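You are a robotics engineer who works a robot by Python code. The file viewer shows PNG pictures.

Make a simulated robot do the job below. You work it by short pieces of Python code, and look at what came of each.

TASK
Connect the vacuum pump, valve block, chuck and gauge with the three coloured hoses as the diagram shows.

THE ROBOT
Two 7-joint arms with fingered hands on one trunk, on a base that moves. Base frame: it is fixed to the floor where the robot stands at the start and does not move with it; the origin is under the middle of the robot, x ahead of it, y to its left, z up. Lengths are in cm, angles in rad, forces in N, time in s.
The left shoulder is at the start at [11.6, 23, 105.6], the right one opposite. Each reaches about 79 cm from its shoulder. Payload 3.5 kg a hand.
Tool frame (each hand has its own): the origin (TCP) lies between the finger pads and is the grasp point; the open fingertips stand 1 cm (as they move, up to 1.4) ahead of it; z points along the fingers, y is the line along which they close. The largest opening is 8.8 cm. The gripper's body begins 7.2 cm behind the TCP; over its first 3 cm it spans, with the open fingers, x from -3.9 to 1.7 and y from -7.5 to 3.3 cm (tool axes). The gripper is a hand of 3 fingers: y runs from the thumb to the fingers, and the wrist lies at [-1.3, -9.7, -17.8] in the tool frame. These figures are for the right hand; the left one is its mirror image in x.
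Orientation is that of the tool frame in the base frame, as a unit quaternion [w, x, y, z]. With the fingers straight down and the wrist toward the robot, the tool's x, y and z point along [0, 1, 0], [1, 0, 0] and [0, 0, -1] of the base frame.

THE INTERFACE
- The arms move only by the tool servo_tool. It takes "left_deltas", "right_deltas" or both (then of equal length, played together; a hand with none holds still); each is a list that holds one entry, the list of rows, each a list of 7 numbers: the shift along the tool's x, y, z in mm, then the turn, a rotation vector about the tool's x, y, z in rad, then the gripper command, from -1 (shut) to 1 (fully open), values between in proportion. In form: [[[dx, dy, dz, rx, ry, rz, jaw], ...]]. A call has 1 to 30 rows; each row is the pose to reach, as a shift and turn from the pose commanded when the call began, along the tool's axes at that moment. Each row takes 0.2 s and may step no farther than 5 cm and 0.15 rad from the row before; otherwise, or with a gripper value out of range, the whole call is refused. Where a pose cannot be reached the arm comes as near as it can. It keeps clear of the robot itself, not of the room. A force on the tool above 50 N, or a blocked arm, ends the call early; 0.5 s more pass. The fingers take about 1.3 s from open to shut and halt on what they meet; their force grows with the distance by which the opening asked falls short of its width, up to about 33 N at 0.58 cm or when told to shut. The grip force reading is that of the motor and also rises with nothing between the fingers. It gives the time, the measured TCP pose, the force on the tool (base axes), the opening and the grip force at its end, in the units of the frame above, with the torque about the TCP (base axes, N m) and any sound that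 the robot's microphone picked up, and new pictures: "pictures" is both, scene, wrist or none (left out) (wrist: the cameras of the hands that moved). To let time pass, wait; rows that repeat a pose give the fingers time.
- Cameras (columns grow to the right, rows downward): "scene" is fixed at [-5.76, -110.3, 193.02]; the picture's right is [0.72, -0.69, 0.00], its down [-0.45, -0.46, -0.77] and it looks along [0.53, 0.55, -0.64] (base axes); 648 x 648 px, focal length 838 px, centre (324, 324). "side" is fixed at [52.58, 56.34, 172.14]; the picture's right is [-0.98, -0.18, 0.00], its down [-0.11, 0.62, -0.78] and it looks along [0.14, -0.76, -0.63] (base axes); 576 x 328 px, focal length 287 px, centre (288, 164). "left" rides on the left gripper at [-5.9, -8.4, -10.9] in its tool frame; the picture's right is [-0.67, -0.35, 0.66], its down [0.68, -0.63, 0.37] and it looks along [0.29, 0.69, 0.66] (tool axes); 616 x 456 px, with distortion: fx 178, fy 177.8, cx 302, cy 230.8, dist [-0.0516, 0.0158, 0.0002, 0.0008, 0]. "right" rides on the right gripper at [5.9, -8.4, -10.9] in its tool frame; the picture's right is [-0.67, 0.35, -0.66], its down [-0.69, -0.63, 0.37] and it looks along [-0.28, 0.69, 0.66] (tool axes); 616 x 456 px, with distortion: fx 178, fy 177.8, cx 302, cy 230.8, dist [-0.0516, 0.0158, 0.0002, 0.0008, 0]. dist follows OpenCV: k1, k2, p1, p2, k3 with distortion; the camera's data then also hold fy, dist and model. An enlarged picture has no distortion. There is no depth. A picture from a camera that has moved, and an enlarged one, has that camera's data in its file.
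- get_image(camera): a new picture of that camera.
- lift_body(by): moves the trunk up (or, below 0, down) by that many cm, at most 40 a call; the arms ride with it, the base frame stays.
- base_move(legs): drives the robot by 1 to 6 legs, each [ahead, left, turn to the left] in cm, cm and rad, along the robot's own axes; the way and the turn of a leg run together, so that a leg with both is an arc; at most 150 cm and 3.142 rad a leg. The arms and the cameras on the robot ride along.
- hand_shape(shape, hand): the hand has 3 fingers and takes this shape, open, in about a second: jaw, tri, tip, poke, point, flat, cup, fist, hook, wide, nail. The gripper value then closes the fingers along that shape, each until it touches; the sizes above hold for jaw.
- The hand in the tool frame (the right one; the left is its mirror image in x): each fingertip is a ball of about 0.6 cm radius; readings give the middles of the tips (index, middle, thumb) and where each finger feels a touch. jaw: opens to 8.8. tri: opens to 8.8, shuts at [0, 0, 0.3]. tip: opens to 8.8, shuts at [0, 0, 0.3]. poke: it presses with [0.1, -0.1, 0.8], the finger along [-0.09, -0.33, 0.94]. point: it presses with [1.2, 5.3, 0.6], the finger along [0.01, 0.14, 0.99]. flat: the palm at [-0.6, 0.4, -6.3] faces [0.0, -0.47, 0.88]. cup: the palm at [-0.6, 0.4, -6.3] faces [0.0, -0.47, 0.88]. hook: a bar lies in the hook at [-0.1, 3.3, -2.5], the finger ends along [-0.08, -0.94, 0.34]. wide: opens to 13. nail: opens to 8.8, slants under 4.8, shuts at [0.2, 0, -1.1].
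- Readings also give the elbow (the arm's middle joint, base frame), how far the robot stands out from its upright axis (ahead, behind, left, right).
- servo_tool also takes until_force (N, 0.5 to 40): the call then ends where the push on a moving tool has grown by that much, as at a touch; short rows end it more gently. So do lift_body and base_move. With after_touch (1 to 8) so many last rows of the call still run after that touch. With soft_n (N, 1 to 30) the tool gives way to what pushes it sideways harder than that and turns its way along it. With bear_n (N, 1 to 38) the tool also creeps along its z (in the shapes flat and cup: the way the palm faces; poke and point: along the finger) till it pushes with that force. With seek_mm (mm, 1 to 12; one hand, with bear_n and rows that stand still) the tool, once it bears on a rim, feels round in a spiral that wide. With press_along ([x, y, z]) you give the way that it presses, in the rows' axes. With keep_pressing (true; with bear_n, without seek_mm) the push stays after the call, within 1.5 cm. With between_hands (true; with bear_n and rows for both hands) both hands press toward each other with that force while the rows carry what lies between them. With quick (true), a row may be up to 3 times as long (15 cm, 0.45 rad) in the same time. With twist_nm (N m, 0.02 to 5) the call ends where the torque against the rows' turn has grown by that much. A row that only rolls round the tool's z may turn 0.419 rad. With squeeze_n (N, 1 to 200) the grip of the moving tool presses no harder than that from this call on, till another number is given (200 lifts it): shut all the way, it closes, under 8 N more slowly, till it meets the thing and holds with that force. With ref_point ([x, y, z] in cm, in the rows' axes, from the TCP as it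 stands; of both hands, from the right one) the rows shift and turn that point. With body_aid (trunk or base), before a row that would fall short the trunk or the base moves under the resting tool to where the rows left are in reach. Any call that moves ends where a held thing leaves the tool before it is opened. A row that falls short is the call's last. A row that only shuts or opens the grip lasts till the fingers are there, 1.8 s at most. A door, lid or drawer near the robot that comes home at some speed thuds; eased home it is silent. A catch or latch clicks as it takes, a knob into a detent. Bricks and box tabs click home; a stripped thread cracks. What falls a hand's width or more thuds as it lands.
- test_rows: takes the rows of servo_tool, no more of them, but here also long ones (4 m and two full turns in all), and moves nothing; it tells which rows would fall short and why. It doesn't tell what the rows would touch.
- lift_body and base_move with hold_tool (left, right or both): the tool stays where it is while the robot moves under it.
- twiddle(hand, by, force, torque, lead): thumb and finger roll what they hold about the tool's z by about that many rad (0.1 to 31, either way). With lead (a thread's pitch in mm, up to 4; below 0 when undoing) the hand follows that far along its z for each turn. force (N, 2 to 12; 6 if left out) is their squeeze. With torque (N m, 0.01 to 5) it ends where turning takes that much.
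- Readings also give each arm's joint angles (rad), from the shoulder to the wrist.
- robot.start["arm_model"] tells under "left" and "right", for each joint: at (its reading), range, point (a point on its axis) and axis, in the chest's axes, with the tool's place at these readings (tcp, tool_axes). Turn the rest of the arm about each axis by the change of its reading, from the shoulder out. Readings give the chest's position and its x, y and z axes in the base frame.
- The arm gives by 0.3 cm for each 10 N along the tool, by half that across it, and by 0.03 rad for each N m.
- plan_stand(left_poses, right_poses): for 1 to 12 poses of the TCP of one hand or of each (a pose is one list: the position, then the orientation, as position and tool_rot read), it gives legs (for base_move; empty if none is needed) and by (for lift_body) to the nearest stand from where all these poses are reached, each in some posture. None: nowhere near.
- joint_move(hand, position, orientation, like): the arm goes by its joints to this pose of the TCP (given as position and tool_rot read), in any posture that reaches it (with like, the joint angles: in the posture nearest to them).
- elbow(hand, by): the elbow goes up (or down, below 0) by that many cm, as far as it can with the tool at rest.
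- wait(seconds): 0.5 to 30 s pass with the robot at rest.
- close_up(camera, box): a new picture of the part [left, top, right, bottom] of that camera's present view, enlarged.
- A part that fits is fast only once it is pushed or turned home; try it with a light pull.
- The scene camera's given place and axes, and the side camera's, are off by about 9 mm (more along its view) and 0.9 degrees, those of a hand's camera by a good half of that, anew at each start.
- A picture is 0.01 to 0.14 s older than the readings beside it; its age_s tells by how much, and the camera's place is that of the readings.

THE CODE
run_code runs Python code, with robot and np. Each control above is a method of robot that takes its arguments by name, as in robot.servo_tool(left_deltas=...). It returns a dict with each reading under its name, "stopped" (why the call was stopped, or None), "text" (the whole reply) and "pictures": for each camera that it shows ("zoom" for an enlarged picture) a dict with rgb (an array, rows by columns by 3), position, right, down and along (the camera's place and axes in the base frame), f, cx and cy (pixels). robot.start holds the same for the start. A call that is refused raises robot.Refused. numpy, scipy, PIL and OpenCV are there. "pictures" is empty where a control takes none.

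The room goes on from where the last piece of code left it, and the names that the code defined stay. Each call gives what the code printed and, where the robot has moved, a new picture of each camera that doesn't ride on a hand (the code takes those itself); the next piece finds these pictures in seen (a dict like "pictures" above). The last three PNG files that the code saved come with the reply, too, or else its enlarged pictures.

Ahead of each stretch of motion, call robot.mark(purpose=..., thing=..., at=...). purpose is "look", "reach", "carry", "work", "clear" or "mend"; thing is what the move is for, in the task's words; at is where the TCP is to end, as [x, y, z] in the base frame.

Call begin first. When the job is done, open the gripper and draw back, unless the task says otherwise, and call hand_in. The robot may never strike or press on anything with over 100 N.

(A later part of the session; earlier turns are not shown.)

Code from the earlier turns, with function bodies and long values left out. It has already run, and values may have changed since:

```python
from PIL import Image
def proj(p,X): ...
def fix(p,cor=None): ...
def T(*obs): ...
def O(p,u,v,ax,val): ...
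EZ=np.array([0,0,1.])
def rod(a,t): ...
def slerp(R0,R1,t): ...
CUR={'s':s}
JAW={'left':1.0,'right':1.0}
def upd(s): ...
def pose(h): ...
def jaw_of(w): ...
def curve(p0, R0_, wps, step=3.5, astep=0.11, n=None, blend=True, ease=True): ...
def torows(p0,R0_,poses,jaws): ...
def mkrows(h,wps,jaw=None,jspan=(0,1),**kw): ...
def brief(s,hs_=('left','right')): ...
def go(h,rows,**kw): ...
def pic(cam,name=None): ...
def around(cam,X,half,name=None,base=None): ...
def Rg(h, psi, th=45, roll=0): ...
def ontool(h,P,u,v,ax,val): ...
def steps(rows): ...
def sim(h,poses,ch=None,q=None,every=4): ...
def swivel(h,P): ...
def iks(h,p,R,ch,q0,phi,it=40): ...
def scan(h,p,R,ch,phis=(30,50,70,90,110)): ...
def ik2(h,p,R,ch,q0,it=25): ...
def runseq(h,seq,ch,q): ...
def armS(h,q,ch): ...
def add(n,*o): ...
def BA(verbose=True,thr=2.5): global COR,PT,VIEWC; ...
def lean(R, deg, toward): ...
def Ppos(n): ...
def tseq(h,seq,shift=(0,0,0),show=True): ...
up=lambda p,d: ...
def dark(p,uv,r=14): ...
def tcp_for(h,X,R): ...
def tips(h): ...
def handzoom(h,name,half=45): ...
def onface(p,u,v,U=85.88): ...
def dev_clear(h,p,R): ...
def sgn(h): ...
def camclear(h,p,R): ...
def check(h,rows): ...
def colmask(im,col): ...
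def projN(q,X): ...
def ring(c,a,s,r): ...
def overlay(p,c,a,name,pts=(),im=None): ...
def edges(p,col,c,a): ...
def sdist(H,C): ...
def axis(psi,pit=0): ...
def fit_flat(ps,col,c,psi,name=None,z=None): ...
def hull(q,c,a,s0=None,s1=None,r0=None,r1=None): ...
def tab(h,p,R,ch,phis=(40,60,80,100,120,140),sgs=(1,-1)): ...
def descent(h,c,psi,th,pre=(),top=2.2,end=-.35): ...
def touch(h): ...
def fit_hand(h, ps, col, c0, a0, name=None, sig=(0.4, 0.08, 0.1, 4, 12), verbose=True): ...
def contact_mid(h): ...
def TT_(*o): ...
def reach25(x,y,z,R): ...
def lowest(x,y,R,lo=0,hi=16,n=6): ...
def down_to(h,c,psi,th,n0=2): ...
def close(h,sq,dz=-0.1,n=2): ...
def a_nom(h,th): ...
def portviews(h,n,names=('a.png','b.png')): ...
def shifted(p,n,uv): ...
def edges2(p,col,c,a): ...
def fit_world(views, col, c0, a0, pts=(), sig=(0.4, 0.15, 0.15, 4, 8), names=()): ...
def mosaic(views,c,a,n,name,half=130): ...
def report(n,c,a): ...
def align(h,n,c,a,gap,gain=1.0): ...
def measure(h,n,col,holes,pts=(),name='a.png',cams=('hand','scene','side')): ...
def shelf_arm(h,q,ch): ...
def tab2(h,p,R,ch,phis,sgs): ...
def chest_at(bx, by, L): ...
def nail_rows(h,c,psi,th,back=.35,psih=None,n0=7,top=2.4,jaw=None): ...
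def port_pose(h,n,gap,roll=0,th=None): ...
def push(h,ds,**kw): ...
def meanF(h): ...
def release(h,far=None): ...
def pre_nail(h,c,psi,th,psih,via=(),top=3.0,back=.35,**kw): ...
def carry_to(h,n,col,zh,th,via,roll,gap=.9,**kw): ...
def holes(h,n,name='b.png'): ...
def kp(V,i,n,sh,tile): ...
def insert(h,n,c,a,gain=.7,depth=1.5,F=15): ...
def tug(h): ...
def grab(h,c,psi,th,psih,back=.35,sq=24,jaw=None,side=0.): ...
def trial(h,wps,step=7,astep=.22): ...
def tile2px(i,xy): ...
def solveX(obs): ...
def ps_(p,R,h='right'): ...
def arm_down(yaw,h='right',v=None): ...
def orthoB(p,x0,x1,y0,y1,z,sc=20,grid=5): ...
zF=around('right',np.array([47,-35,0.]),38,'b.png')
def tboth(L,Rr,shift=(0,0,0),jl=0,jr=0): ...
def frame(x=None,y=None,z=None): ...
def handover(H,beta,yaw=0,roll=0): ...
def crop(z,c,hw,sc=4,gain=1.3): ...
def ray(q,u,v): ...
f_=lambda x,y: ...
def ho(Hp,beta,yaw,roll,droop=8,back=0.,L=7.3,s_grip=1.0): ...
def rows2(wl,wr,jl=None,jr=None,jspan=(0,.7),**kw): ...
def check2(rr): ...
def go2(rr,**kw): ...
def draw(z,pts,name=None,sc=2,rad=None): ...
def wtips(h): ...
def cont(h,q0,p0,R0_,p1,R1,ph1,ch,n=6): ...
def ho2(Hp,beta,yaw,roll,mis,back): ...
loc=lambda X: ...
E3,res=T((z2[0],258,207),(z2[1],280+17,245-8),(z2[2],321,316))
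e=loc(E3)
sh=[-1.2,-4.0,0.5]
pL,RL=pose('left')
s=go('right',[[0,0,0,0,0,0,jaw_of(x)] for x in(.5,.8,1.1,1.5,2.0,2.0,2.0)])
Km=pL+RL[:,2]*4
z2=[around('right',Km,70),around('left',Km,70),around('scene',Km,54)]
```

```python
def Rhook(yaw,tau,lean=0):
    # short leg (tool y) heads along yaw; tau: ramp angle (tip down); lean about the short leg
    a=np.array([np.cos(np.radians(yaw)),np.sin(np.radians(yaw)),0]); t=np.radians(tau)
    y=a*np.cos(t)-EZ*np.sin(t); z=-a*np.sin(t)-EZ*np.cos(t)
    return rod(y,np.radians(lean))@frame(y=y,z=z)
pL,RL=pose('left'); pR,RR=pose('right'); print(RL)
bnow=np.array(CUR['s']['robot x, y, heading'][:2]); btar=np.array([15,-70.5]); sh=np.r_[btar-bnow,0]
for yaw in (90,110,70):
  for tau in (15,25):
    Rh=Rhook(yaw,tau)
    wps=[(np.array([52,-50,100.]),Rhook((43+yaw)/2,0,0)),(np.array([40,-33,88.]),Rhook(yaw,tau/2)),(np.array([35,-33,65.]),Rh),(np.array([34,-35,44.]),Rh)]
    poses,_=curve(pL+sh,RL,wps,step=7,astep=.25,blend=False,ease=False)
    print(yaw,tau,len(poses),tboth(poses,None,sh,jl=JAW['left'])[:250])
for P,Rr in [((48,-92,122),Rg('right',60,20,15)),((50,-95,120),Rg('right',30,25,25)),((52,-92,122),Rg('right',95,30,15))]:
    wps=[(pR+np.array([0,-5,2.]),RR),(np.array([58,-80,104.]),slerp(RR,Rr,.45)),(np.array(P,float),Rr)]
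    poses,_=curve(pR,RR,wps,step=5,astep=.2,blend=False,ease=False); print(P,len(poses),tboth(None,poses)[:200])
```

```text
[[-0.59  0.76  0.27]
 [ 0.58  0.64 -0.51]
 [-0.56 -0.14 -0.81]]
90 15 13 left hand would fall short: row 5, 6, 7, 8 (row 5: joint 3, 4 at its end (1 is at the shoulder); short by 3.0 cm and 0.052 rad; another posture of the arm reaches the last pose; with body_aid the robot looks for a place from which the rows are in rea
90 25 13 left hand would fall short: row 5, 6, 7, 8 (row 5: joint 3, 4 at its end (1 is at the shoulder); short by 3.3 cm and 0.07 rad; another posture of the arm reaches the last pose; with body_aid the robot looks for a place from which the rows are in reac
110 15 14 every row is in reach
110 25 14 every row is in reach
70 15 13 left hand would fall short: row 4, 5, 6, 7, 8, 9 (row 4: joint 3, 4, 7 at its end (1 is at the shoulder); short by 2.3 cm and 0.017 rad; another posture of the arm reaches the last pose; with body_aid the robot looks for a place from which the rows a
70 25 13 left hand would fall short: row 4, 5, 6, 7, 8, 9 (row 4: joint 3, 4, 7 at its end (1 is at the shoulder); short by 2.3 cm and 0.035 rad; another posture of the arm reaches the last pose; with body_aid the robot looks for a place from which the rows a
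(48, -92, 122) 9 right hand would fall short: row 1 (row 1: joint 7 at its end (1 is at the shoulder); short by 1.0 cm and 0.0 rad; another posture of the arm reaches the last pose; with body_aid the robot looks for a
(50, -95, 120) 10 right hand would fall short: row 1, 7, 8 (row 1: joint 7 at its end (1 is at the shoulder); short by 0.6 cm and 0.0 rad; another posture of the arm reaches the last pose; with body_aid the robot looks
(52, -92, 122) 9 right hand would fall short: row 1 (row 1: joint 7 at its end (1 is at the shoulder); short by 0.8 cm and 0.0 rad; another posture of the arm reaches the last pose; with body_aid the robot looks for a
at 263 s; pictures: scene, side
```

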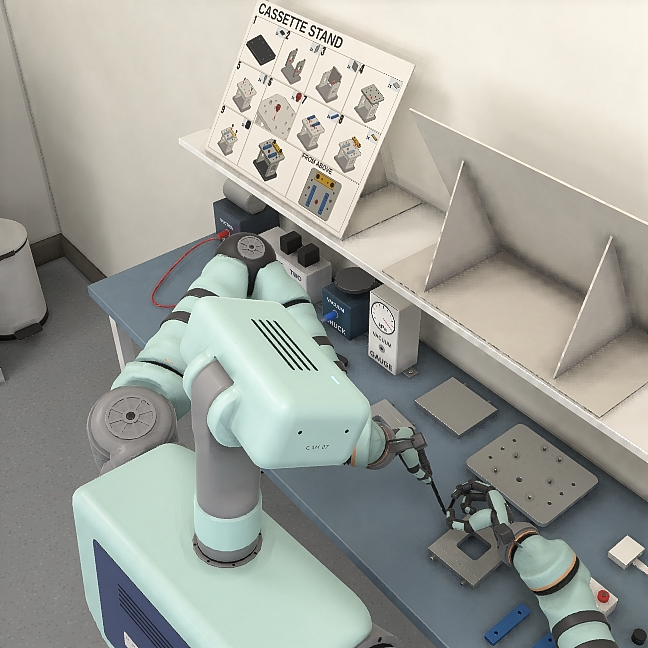

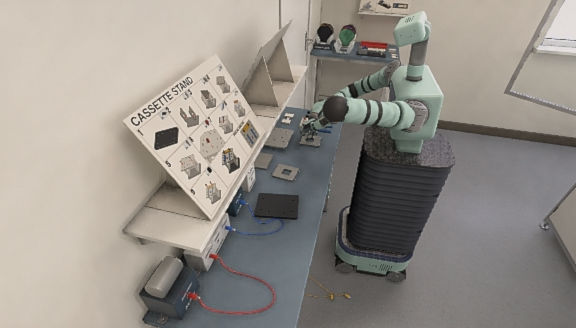

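```python
Rp=Rg('right',70,25,20)
R1=rod(EZ,np.radians(-7))@RR
wr=[(pR-RR[:,2]*4+np.array([0,0,.3]),R1),(np.array([60,-80,102.]),slerp(R1,Rp,.45)),(np.array([52,-94,122.]),Rp)]
Rl=Rhook(75,5)
wl=[(pL+np.array([-.5,1,.3]),slerp(RL,Rl,.1)),(np.array([59.5,-57,98.5]),slerp(RL,Rl,.55)),(np.array([58,-52,98.5]),Rl)]
rr,pp=rows2(wl,wr,jr=jaw_of(3.5),step=3,astep=.075); t=check2(rr); print(len(pp['left']),t[:300])
print([dev_clear('right',*q_) for q_ in pp['right'][::3]])
if 'every row' in t:
    robot.mark(purpose='mend',thing='hex key (let it hang from the left hand; right hand clear)',at=[58,-52,98.5])
    s=go2(rr); print(s['left_fingertips'])
    pL,RL=pose('left'); Km=pL+RL[:,2]*5
    z2=[around('left',Km,60),around('scene',Km,54),around('side',Km,28)]
    Image.fromarray(np.hstack([draw(z2[0],[],None,1),draw(z2[1],[],None,1)[96:552]])).save('a.png'); draw(z2[2],[],'b.png',2)
```

```text
19 every row is in reach
[{}, {}, {}, {}, {}, {}, {}]
t 268.2 stopped None
left [57.89, -51.93, 98.55] uvz [ 62.2  -46.69  98.55] F [-0.1, 0.2, -1.0] T [-0.01, 0.05, 0.02] open 0.62 grip 3.1 q [2.053, 0.827, -1.904, 2.108, 2.234, -1.861, -2.805] el [50.52, -35.24, 132.34]
right [52.04, -94.12, 121.88] uvz [ 60.05 -89.23 121.88] F [-0.1, 0.7, 0.7] T [0.01, -0.02, -0.03] open 3.43 grip 0.1 q [1.323, 1.939, -0.534, 2.213, -1.599, 1.717, -2.211] el [24.8, -118.86, 129.8]
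    left_touch: [[-0.12, 0.26, 0.28], -, [0.05, -0.2, 0.17]]
    left joints allow a turn about the tool's z of: [0.349, -1.047]
    right joints allow a turn about the tool's z of: [5.236, -0.698]
[[-0.08, 0.7, 0.29], [0.74, -0.29, -4.45], [-0.1, -0.7, 0.13]]
at 268 s; pictures: scene, side, a.png, b.png
```

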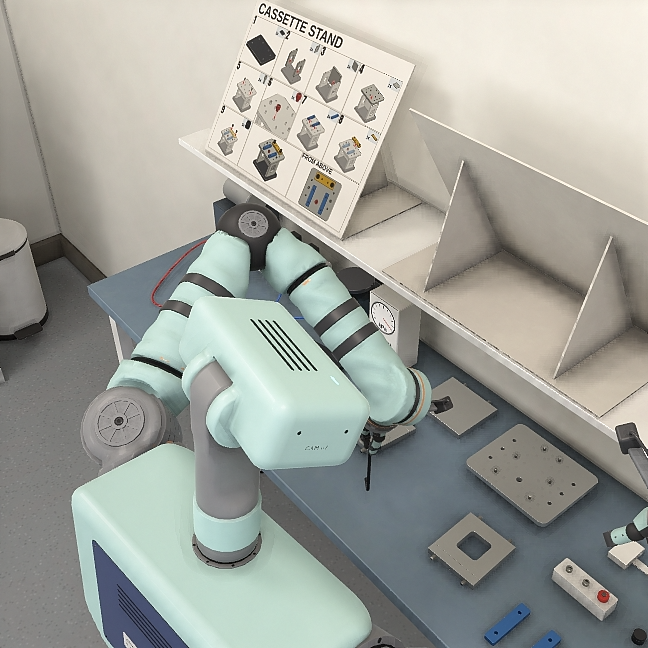

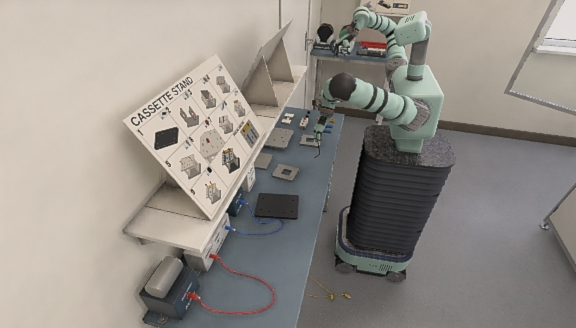

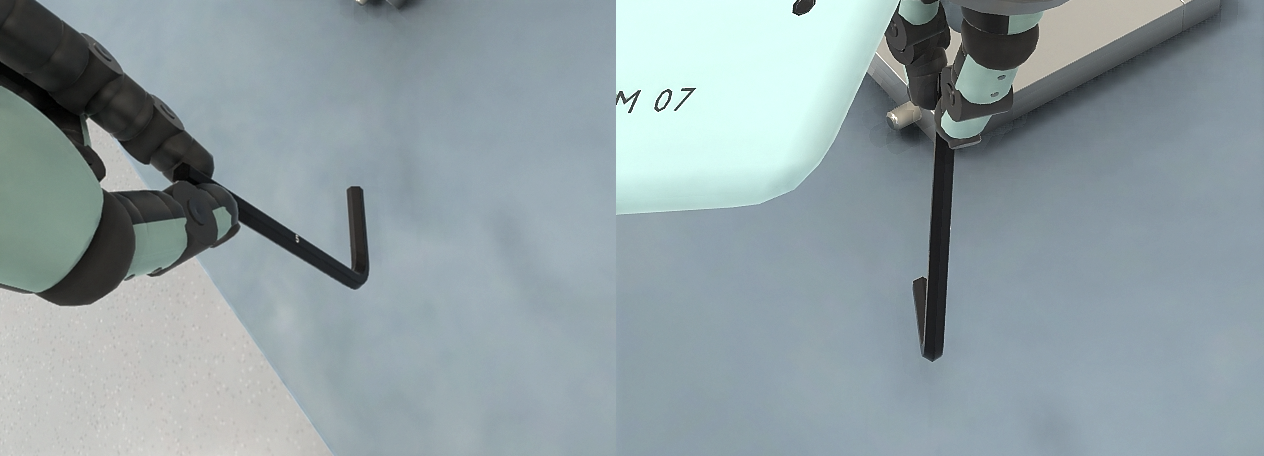

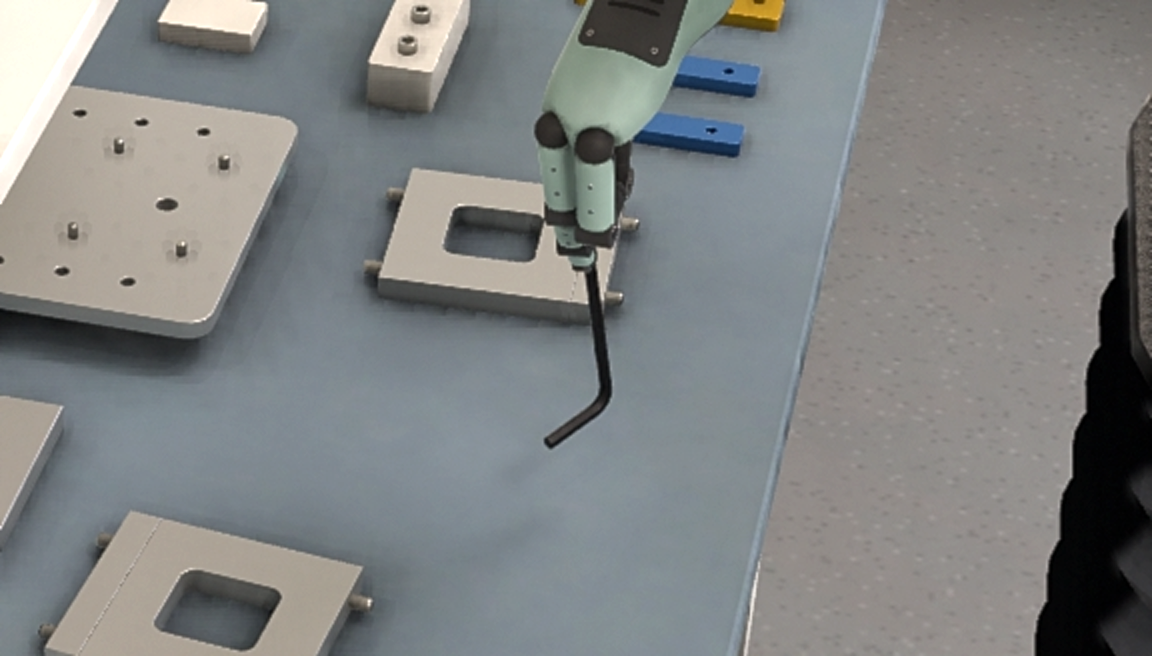

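```python
pL,RL=pose('left'); loc=lambda X:(RL.T@(X-pL)).round(2)
C3,res=T((z2[0],358,277),(z2[1],316,445),(z2[2],302,200)); print('corner',loc(C3),res)
P3,res=T((z2[0],355,188),(z2[1],304,376),(z2[2],274.5,221.5)); print('tip',loc(P3),res,np.linalg.norm(P3-C3),P3-C3)
print(loc(T((z2[1],316,445),(z2[2],302,200))[0]),loc(T((z2[1],304,376),(z2[2],274.5,221.5))[0]))
print('gravity in tool',RL.T@-EZ)
print(CUR['s']['text'])
```

```text
corner [ 0.77 -0.49  8.57] [0.06 0.09 0.05]
tip [-0.54  2.26  9.13] [0.01 0.05 0.05] 3.090088968174993 [ 1.96  2.25 -0.78]
[ 0.73 -0.51  8.61] [-0.53  2.25  9.13]
gravity in tool [-0.    0.08  1.  ]
time: 268.2
left_position: [57.89, -51.93, 98.55]
left_tool_rot: [-0.006, 0.132, 0.99, -0.041]
left_ft_force: [-0.1, 0.2, -1.0]
left_ft_torque: [-0.01, 0.05, 0.02]
left_opening: 0.62
left_grasp_force: 3.1
left_shape: tip
left_fingertips: [[-0.08, 0.7, 0.29], [0.74, -0.29, -4.45], [-0.1, -0.7, 0.13]]
left_touch: [[-0.12, 0.26, 0.28], -, [0.05, -0.2, 0.17]]
left_joint angles: [2.053, 0.827, -1.904, 2.108, 2.234, -1.861, -2.805]
left_elbow: [50.52, -35.24, 132.34]
right_position: [52.04, -94.12, 121.88]
right_tool_rot: [-0.259, 0.829, 0.488, 0.09]
right_ft_force: [-0.1, 0.7, 0.7]
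right_ft_torque: [0.01, -0.02, -0.03]
right_opening: 3.43
right_grasp_force: 0.1
right_shape: nail
right_fingertips: [[0.06, 2.31, -1.15], [-0.71, -0.35, -4.08], [0.07, -2.44, -1.23]]
right_joint angles: [1.323, 1.939, -0.534, 2.213, -1.599, 1.717, -2.211]
right_elbow: [24.8, -118.86, 129.8]
left joints allow a turn about the tool's z of: [0.349, -1.047]
right joints allow a turn about the tool's z of: [5.236, -0.698]
trunk travel left (down, up): [-25.3, 20.2]
robot x, y, heading: [17.92, -67.17, -0.008]
stands out: [45.3, 26.3, 38.7, 59.2]
chest position: [18.3, -66.9, 117.71]
chest axes: [[0.9937, -0.0091, -0.1113], [0.0093, 1.0, 0.001], [0.1113, -0.002, 0.9938]]
at 268 s; pictures: none, as the robot has not moved
```

```python
KT=np.array([-.53,2.25,9.13]); KCo=np.array([.75,-.5,8.75])
TIP=np.array([34.0,-33.6,0.])
def okL(p,R,shift):
    t=tseq('left',[('low',p,R)],shift=shift,show=False); return ('trunk moved by' in t) or ('every row' in t) or ('another posture' in t)
bnow=np.array(CUR['s']['robot x, y, heading'][:2])
def lowtip(b,R,lo=-4,hi=4,n=6):
    sh=np.r_[np.array(b)-bnow,0]
    if not okL(TIP+EZ*hi-R@KT,R,sh): return None
    for i in range(n):
        m=(lo+hi)/2
        if okL(TIP+EZ*m-R@KT,R,sh): hi=m
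        else: lo=m
    return round(hi,2)
import time; t0=time.time()
for b in [(18,-67),(16.5,-71),(12,-68),(12,-65),(9,-64)]:
    print(b,[(yaw,tau,lowtip(b,Rhook(yaw,tau))) for yaw,tau in[(120,12),(120,22)]],round(time.time()-t0))
```

```text
(18, -67) [(120, 12, -1.25), (120, 22, -1.5)] 11
(16.5, -71) [(120, 12, -0.88), (120, 22, -0.88)] 21
(12, -68) [(120, 12, -0.88), (120, 22, -1.25)] 32
(12, -65) [(120, 12, -1.0), (120, 22, -1.62)] 44
(9, -64) [(120, 12, -0.62), (120, 22, -1.38)] 56
at 268 s; pictures: scene, side
```

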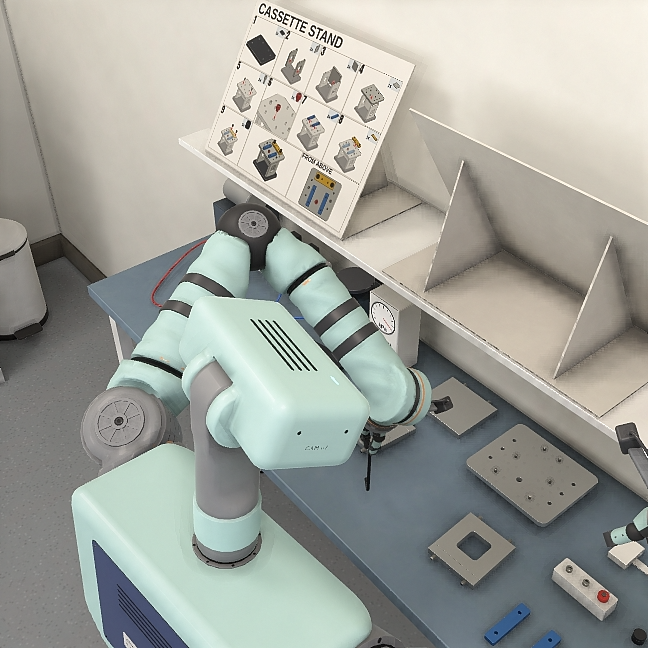

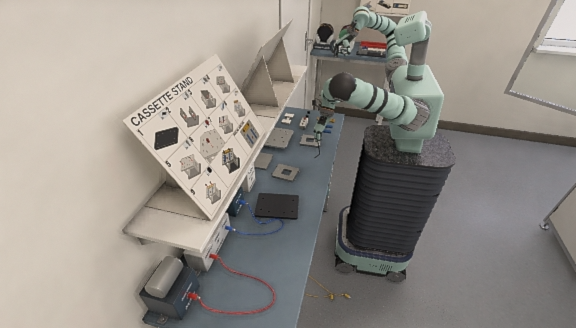

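```python
h='left'
rows,poses=mkrows(h,[(np.array([58,-44,97.5]),Rhook(100,8))],step=2,astep=.08); t=check(h,rows); print(len(rows),t)
if 'every row' in t:
    robot.mark(purpose='mend',thing='yellow hose on the floor (take the hook down to it)',at=[34.5,-35.5,9])
    s=go(h,rows,squeeze_n=7); print(s['left_fingertips'],s['left_grasp_force'])
    pL,RL=pose('left'); zl=around('left',pL+RL[:,2]*5,60,'a.png')
```

```text
8 every row is in reach
t 270.1 stopped None
left [58.01, -44.01, 97.45] uvz [ 61.62 -38.79  97.45] F [0.1, -0.1, -0.5] T [0.02, -0.03, 0.01] open 0.4 grip 3.4 q [2.014, 1.047, -2.005, 2.086, 2.295, -1.813, -2.681] el [47.7, -28.75, 131.52]
    left_touch: [[-0.04, 0.26, 0.33], -, [-0.14, -0.34, 0.13]]
    left joints allow a turn about the tool's z of: [0.524, -1.047]
[[-0.17, 0.56, 0.25], [0.74, -0.29, -4.45], [-0.17, -0.78, 0.22]] 3.4
at 270 s; pictures: scene, side, a.png
```

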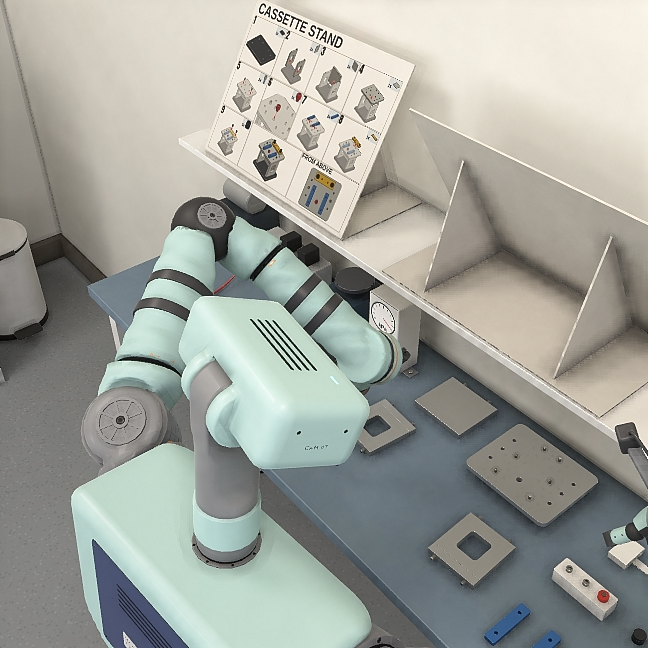

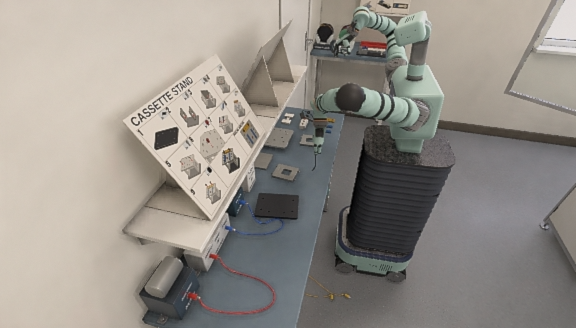

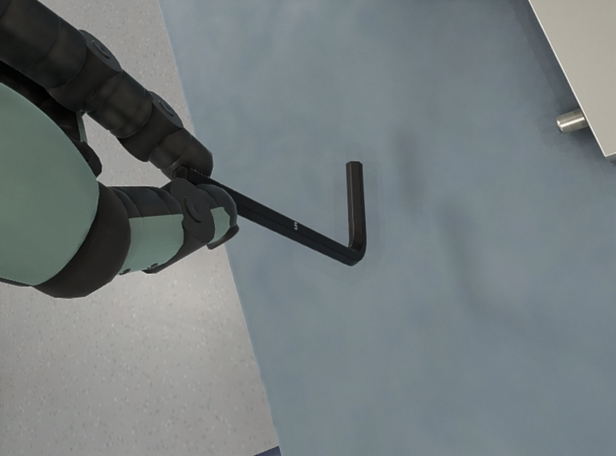

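```python
h='left'
s=go(h,[[0,0,0,0,0,0,-1.]]*3,squeeze_n=6); print(s['left_fingertips'],s['left_grasp_force'])
zl=around('left',pL+RL[:,2]*5,60,'a.png')
```

```text
t 271.2 stopped None
left [58.06, -44.15, 97.34] uvz [ 61.69 -38.92  97.34] F [-0.1, 0.2, -0.2] T [0.0, 0.0, 0.03] open 0.35 grip 3.2 q [2.012, 1.049, -2.0, 2.086, 2.295, -1.81, -2.684] el [47.86, -28.78, 131.37]
    left_mean force: [-0.16, -0.13, -0.38]
    left_touch: [[-0.11, 0.23, 0.27], -, [0.03, -0.32, 0.16]]
    right_mean force: [-0.04, -0.12, -0.12]
    left joints allow a turn about the tool's z of: [0.524, -1.047]
[[-0.17, 0.56, 0.25], [0.74, -0.29, -4.45], [-0.07, -0.82, 0.21]] 3.2
at 271 s; pictures: scene, side, a.png
```

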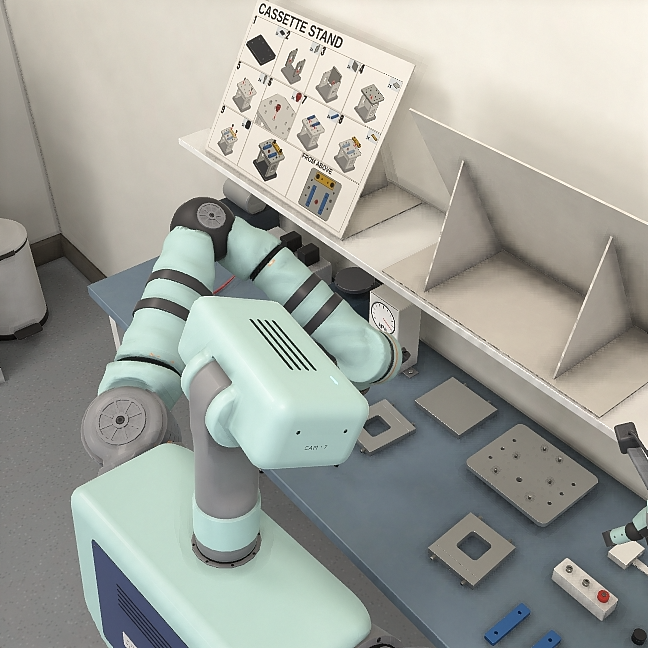

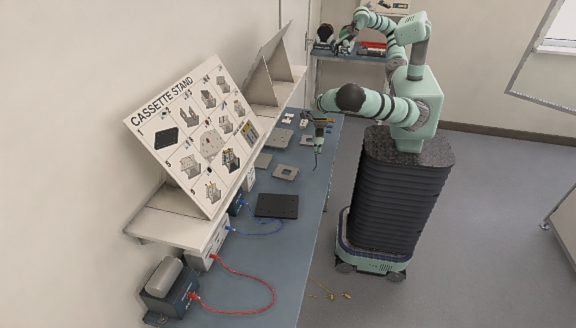

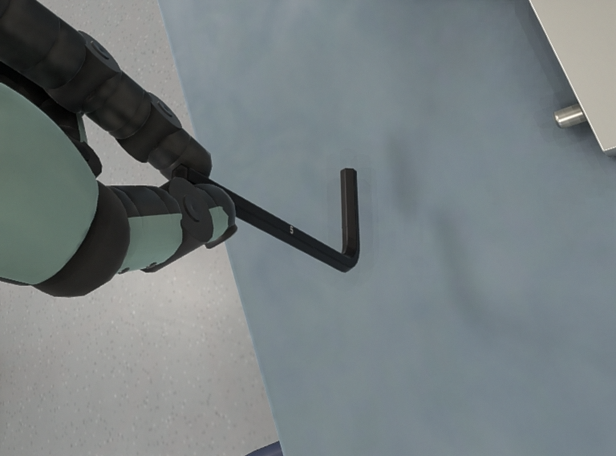

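```python
h='left'
bnow=np.array(CUR['s']['robot x, y, heading'][:2]); sh=np.array([-4,1,0.])
wps=[(np.array([46,-33,95.]),Rhook(112,8)),(np.array([39,-26,83.]),Rhook(120,10)),(np.array([35.5,-30,62.]),Rhook(120,10)),(np.array([35,-36,47.]),Rhook(120,10))]
pL,RL=pose(h); poses,_=curve(pL+sh,RL,wps,step=3); t=tboth(poses,None,sh,jl=-1); print(len(poses),t[:300])
if 'every row' in t:
    s=upd(robot.base_move(legs=[[-4,1,0]])); brief(s,(h,)); print(s['robot x, y, heading'])
    rows,poses=mkrows(h,wps,step=3); t=check(h,rows); print(len(rows),t[:200])
    if 'every row' in t and s.get('left_touch'):
        s=go(h,rows); print(s['left_fingertips'],s['left_grasp_force'])
        pL,RL=pose('left'); zl=around('left',pL+RL[:,2]*5,60,'a.png'); pl=pic('left','b.png')
```

```text
25 every row is in reach
t 272.7 stopped None
left [53.77, -43.01, 97.66] uvz [ 57.31 -38.16  97.66] F [-0.1, 1.0, -0.5] T [-0.01, 0.02, 0.03] open 0.35 grip 2.8 q [2.012, 1.051, -2.0, 2.084, 2.295, -1.812, -2.688] el [43.45, -27.64, 131.6]
    left_touch: [[-0.12, 0.25, 0.34], -, [-0.02, -0.28, 0.15]]
[13.71, -66.03, -0.008]
25 every row is in reach
t 278.2 stopped None
left [35.2, -36.16, 46.81] uvz [ 38.22 -32.95  46.81] F [-0.1, 0.5, 0.1] T [-0.02, -0.02, 0.02] open 0.23 grip 3.2 q [0.679, 0.454, -2.033, 0.988, 1.285, -1.005, -2.632] el [34.88, -32.71, 93.24]
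    left_touch: [[-0.09, 0.31, 0.36], -, [-0.06, -0.17, 0.22]]
    left joints allow a turn about the tool's z of: [3.491, -1.396]
[[-0.1, 0.66, 0.42], [0.7, -0.27, -4.86], [-0.07, -0.68, 0.17]] 3.2
at 278 s; pictures: scene, side, a.png, b.png
```

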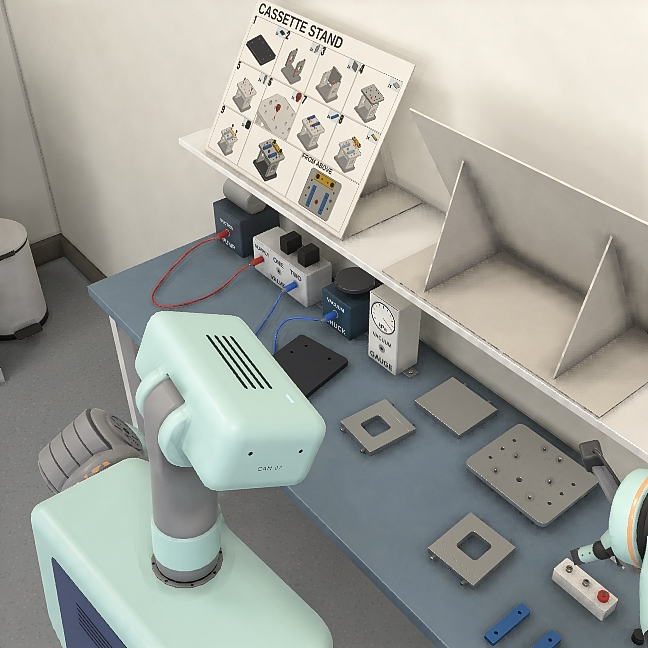

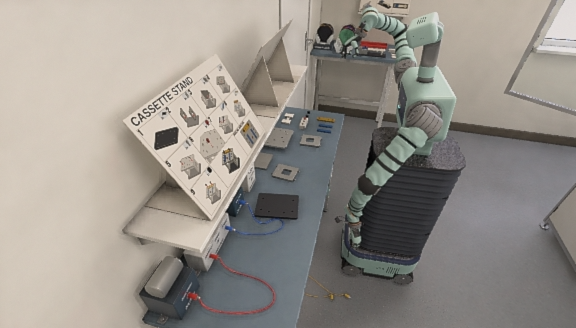

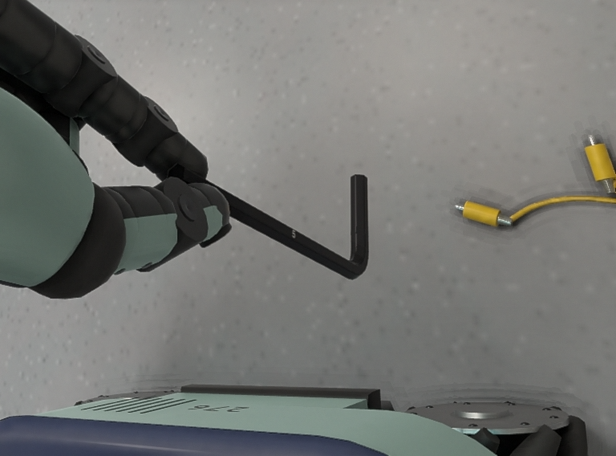

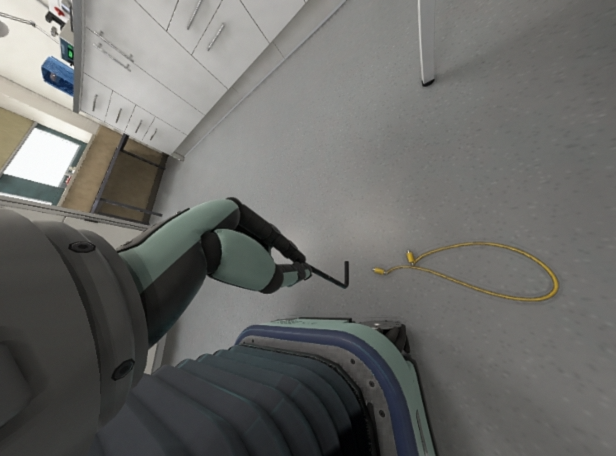

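```python
print('\n'.join(l for l in CUR['s']['text'].split('\n') if any(k in l for k in('trunk','chest','right_pos','right_elbow','stands'))))
zH=around('left',np.array([47,-35,0.]),75,'b.png')
Image.fromarray(np.hstack([orthoB(zH,25,70,-48,-22,.25),orthoB(zF,25,70,-48,-22,.25)])).save('a.png')
print(fix(zH)['position'],fix(zF)['position'])
```

```text
right_position: [47.94, -93.11, 121.94]
right_elbow: [20.75, -117.86, 129.71]
trunk travel left (down, up): [-25.3, 20.2]
stands out: [40.0, 25.2, 40.7, 59.2]
chest position: [14.09, -65.86, 117.57]
chest axes: [[0.9938, -0.0092, -0.1112], [0.0093, 1.0, 0.0006], [0.1112, -0.0017, 0.9938]]
[ 44.07 -38.84  59.04] [ 45.72  -6.13 106.15]
at 278 s; pictures: b.png, a.png
```

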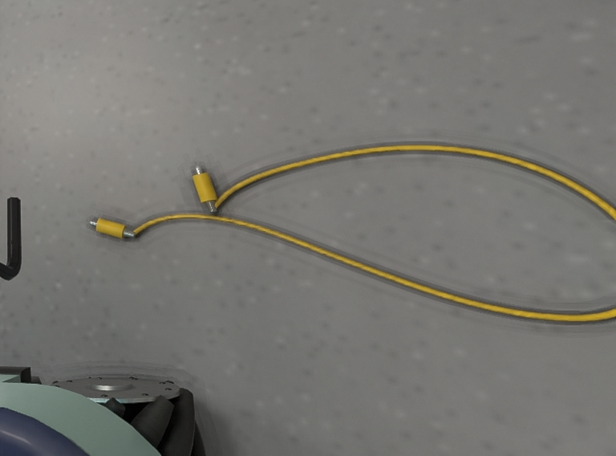

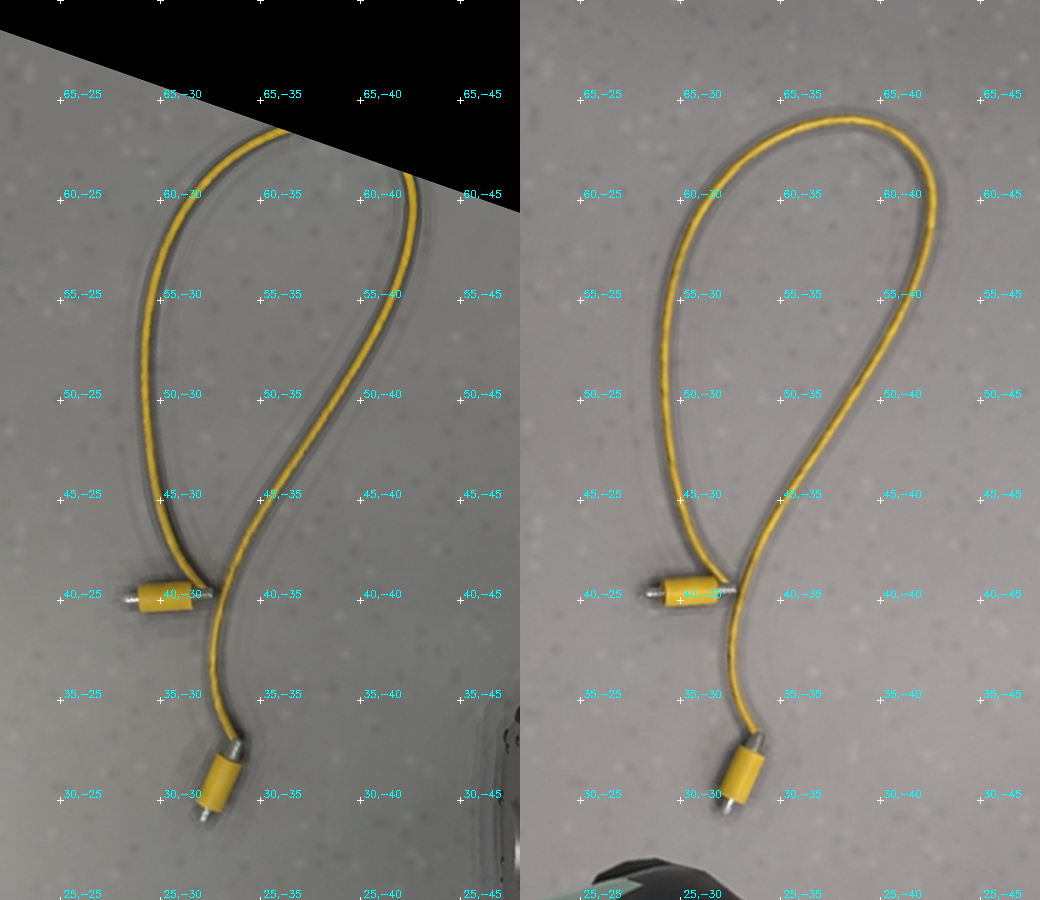

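```python
s=upd(robot.lift_body(by=-17)); brief(s,('left','right'))
print('\n'.join(l for l in s['text'].split('\n') if any(k in l for k in('trunk','chest','stands'))))
```

```text
t 280.8 stopped None
left [35.18, -36.16, 30.06] uvz [ 38.2  -32.96  30.06] F [-0.5, -0.5, -0.2] T [-0.02, -0.01, -0.04] open 0.42 grip 3.1 q [0.749, 0.681, -1.82, 1.34, 1.009, -1.213, -2.367] el [38.29, -27.6, 73.88]
right [47.8, -93.06, 105.07] uvz [ 55.73 -88.54 105.07] F [1.1, 0.3, -0.7] T [0.03, 0.02, -0.01] open 3.43 grip 0.0 q [1.525, 2.431, -0.456, 2.293, -1.183, 1.595, -2.367] el [17.16, -113.56, 114.01]
    left_touch: [[-0.05, 0.2, 0.34], -, [-0.05, -0.22, 0.24]]
trunk travel left (down, up): [-8.3, 37.2]
stands out: [39.8, 25.1, 46.2, 55.4]
chest position: [21.47, -65.83, 99.03]
chest axes: [[0.9358, -0.0087, -0.3524], [0.0095, 1.0, 0.0004], [0.3524, -0.0037, 0.9359]]
at 281 s; pictures: scene, side
```

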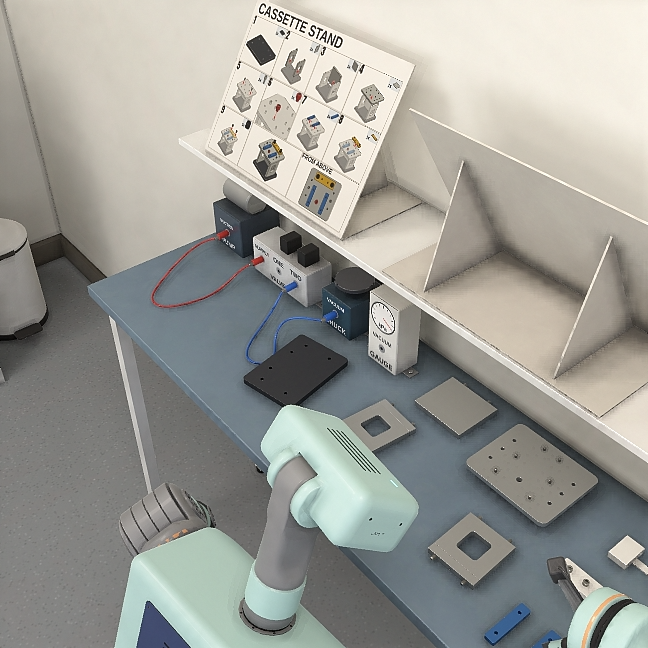

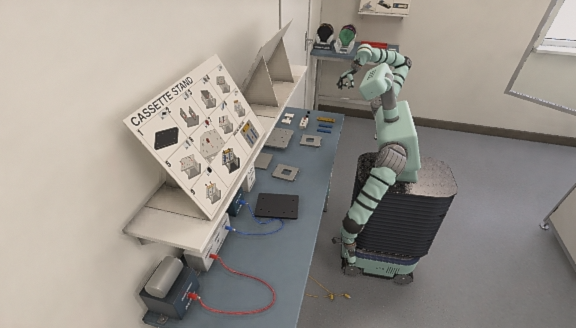

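```python
s=upd(robot.lift_body(by=-8.3)); brief(s,('left','right'))
print('\n'.join(l for l in s['text'].split('\n') if any(k in l for k in('trunk','chest','stands'))))
h='left'; pL,RL=pose(h)
for tau in (0,5,10,20):
    R=Rhook(120,tau); out=[]
    for zt in (2,.25,-.5):
        p=np.array([34.2,-35,zt])-R@KT; t=check(h,torows(pL,RL,[(p+EZ*5,R),(p+EZ*1.5,R),(p,R)],[-1]*3)); out.append((zt,t[:150]))
    print(tau,*out,sep='\n   ')
zl=around('left',pL+RL[:,2]*11+np.array([1,0,0]),70,'a.png')
```

```text
t 282.4 stopped None
left [35.26, -36.08, 21.63] uvz [ 38.27 -32.87  21.63] F [-0.1, 0.4, 0.6] T [0.0, -0.03, 0.0] open 0.44 grip 3.2 q [0.848, 0.808, -1.796, 1.569, 0.915, -1.339, -2.176] el [41.66, -24.82, 63.39]
right [47.63, -92.88, 96.92] uvz [ 55.54 -88.38  96.92] F [0.5, -1.0, 0.0] T [-0.01, 0.0, -0.04] open 3.43 grip 0.0 q [1.857, 2.532, -0.41, 2.262, -1.18, 1.84, -2.463] el [19.43, -113.21, 100.85]
    left_touch: [[-0.13, 0.29, 0.29], -, [-0.06, -0.14, 0.15]]
trunk travel left (down, up): [0.0, 45.5]
stands out: [39.8, 25.2, 48.7, 55.2]
chest position: [26.33, -65.87, 88.35]
chest axes: [[0.8572, -0.0079, -0.515], [0.0094, 1.0, 0.0002], [0.5149, -0.005, 0.8572]]
0
   (2, "left hand would fall short: row 2, 3 (row 2: the arm would meet the robot's body; short by 1.3 cm and 0.0 rad; no clear posture reaches the last pose ")
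   (0.25, "left hand would fall short: row 2, 3 (row 2: the arm would meet the robot's body; short by 3.3 cm and 0.0 rad; no clear posture reaches the last pose ")
   (-0.5, "left hand would fall short: row 2, 3 (row 2: the arm would meet the robot's body; short by 3.7 cm and 0.0 rad; no clear posture reaches the last pose ")
5
   (2, 'every row is in reach')
   (0.25, "left hand would fall short: row 3 (row 3: the arm would meet the robot's body; short by 1.2 cm and 0.0 rad; no clear posture reaches the last pose fro")
   (-0.5, "left hand would fall short: row 2, 3 (row 2: the arm would meet the robot's body; short by 0.4 cm and 0.0 rad; no clear posture reaches the last pose ")
10
   (2, 'every row is in reach')
   (0.25, 'every row is in reach')
   (-0.5, 'every row is in reach')
20
   (2, 'every row is in reach')
   (0.25, 'every row is in reach')
   (-0.5, 'every row is in reach')
at 282 s; pictures: scene, side, a.png
```

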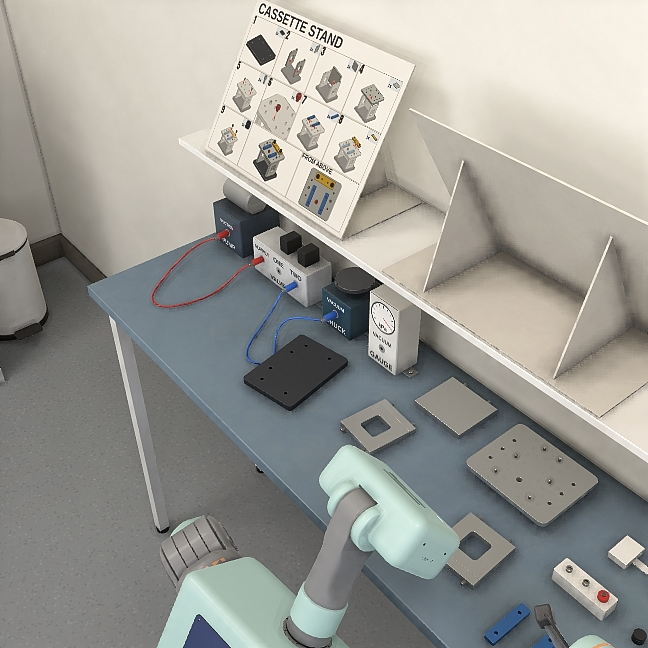

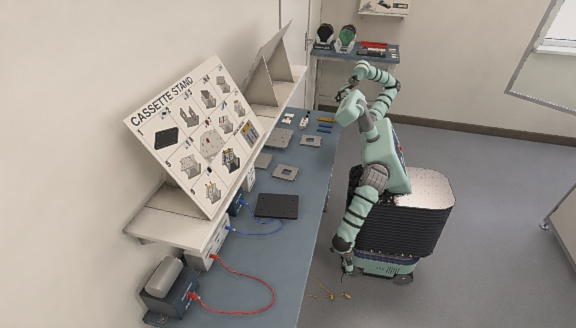

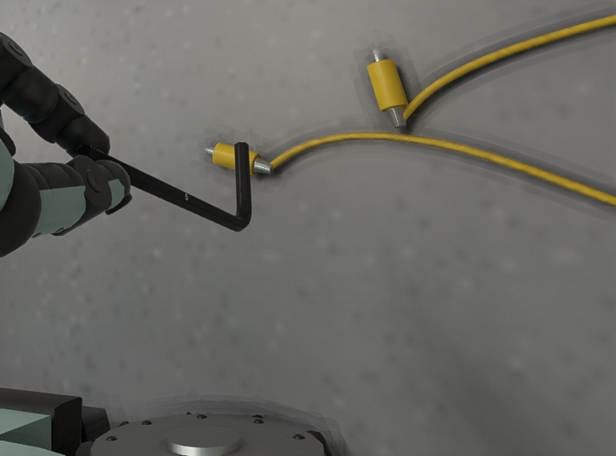

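```python
h='left'; pL,RL=pose(h)
zl2=around('left',np.array([34,-33.5,.7]),38,'a.png')
zd=around('side',np.array([34,-34,6.]),28); draw(zd,[],'b.png',2)
for k,px in {'pin':(207,152),'tail':(272,168),'h1':(285,157),'h2':(310,144)}.items(): print(k,O(zl,*px,2,.68))
PIN=np.array([-.08,0,.24])
def keyfit(z,cpx,tpx,L=8.5,S=3.05):
    p,R=pose('left'); o,d=ray(fix(z),*cpx); c=p+R@PIN
    def hit(o,d,c,L,prior):
        b=d@(o-c); disc=b*b-((o-c)@(o-c)-L*L); r=np.sqrt(max(disc,0)); X=[o+d*(-b+r),o+d*(-b-r)]; return min(X,key=lambda x:np.linalg.norm(x-prior))
    C=hit(o,d,c,L,p+R@KCo); o,d=ray(fix(z),*tpx); Tp=hit(o,d,C,S,C+R@(KT-KCo))
    print('corner',C.round(2),(R.T@(C-p)).round(2),'tip',Tp.round(2),(R.T@(Tp-p)).round(2),'legs angle',round(np.degrees(np.arccos((c-C)@(Tp-C)/L/S))),'leg',((Tp-C)/S).round(2)); return C,Tp
C,Tp=keyfit(zl,(241,222),(241,143))
```

```text
pin [ 29.02 -32.42   0.68]
tail [ 33.05 -34.     0.68]
h1 [ 33.92 -33.48   0.68]
h2 [ 35.47 -32.96   0.68]
corner [ 35.63 -37.58  13.03] [0.43 0.03 8.72] tip [ 35.94 -34.57  12.65] [-1.34  2.51  8.68] legs angle 87 leg [ 0.1   0.99 -0.13]
at 282 s; pictures: a.png, b.png
```

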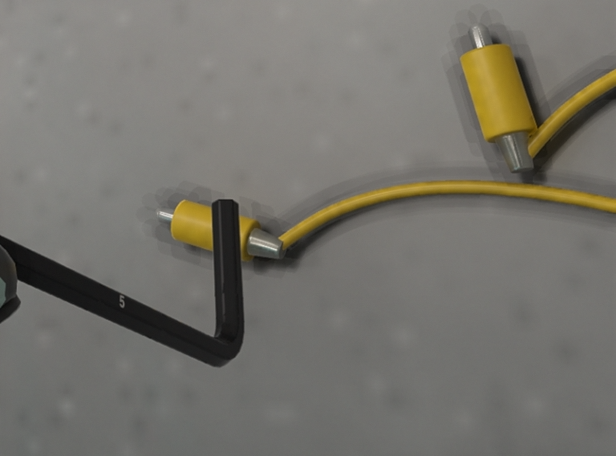

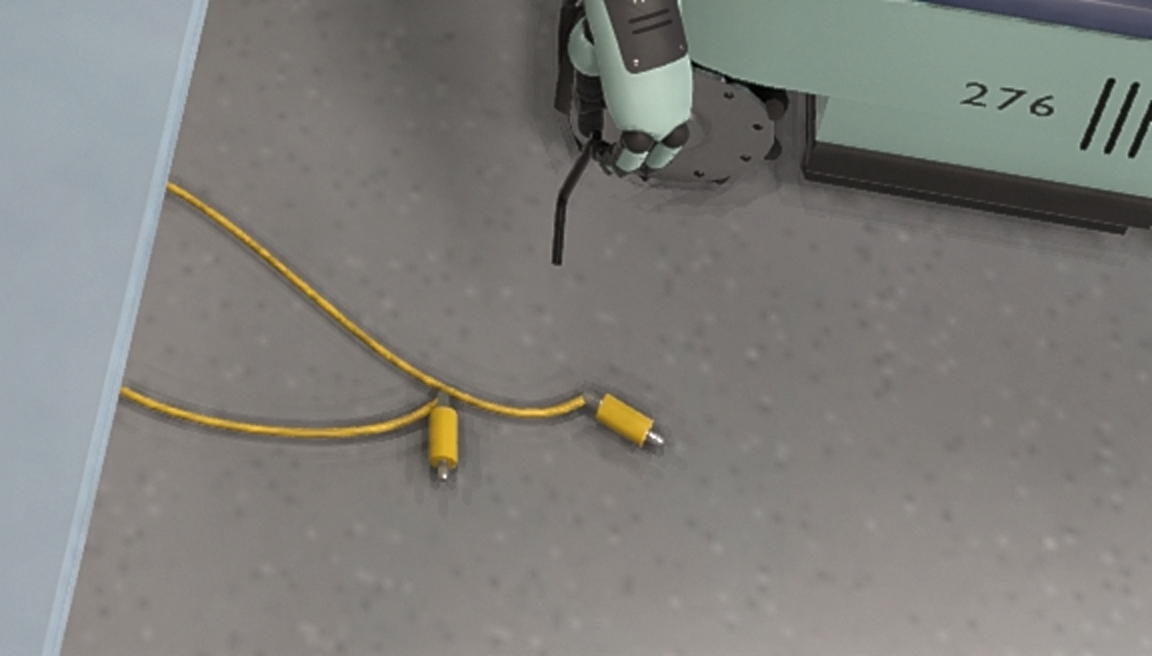

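```python
h='left'
YAW=120; AH=np.array([np.cos(np.radians(YAW)),np.sin(np.radians(YAW)),0])
R=Rhook(YAW,21); KT=np.array([-.9,2.7,9.05])
ENT=np.array([33.55,-33.72,0])
pt=ENT-AH*2.0+EZ*1.4-R@KT
rows,poses=mkrows(h,[(pt,R)],step=1.2,astep=.04); t=check(h,rows+torows(*pose(h),[(pt-EZ*1.4,R),(pt-EZ*1.4+AH*5,R)],[-1,-1])); print(len(rows),pt,t[:200])
def look(X=None,names=('a.png','b.png'),half=38):
    X=ENT+EZ*.7 if X is None else X
    zl=around('left',X,half); zd=around('side',X+EZ*2,28)
    draw(zl,[],names[0],2); u=proj(fix(zd),X); Image.fromarray(crop(zd,u-[0,10],60,7,1.4)).save(names[1]); return zl,zd,u-[0,10]
if 'every row' in t:
    robot.mark(purpose='mend',thing='yellow hose on the floor (hook behind its plug)',at=[float(x) for x in pt-EZ*1.1+AH*4])
    s=go(h,rows+[rows[-1]]*2); print(s['left_fingertips'])
    zl,zd,ud=look()
```

```text
12 [ 33.41 -35.28  10.82] every row is in reach
t 285.2 stopped None
left [33.18, -35.44, 10.78] uvz [ 36.14 -32.41  10.78] F [-0.4, -0.4, -1.1] T [0.0, 0.03, 0.01] open 0.31 grip 3.2 q [0.696, 0.543, -1.82, 0.901, 0.6, -0.693, -2.398] el [36.3, -30.81, 58.52]
    left_mean force: [-0.36, 0.19, -0.53]
    left_touch: [[-0.11, 0.26, 0.34], -, [-0.1, -0.16, 0.18]]
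    right_mean force: [0.11, 0.18, -0.31]
    left joints allow a turn about the tool's z of: [1.222, -0.524]
[[-0.1, 0.71, 0.4], [0.63, -0.21, -4.57], [-0.05, -0.68, 0.15]]
at 285 s; pictures: scene, side, a.png, b.png
```

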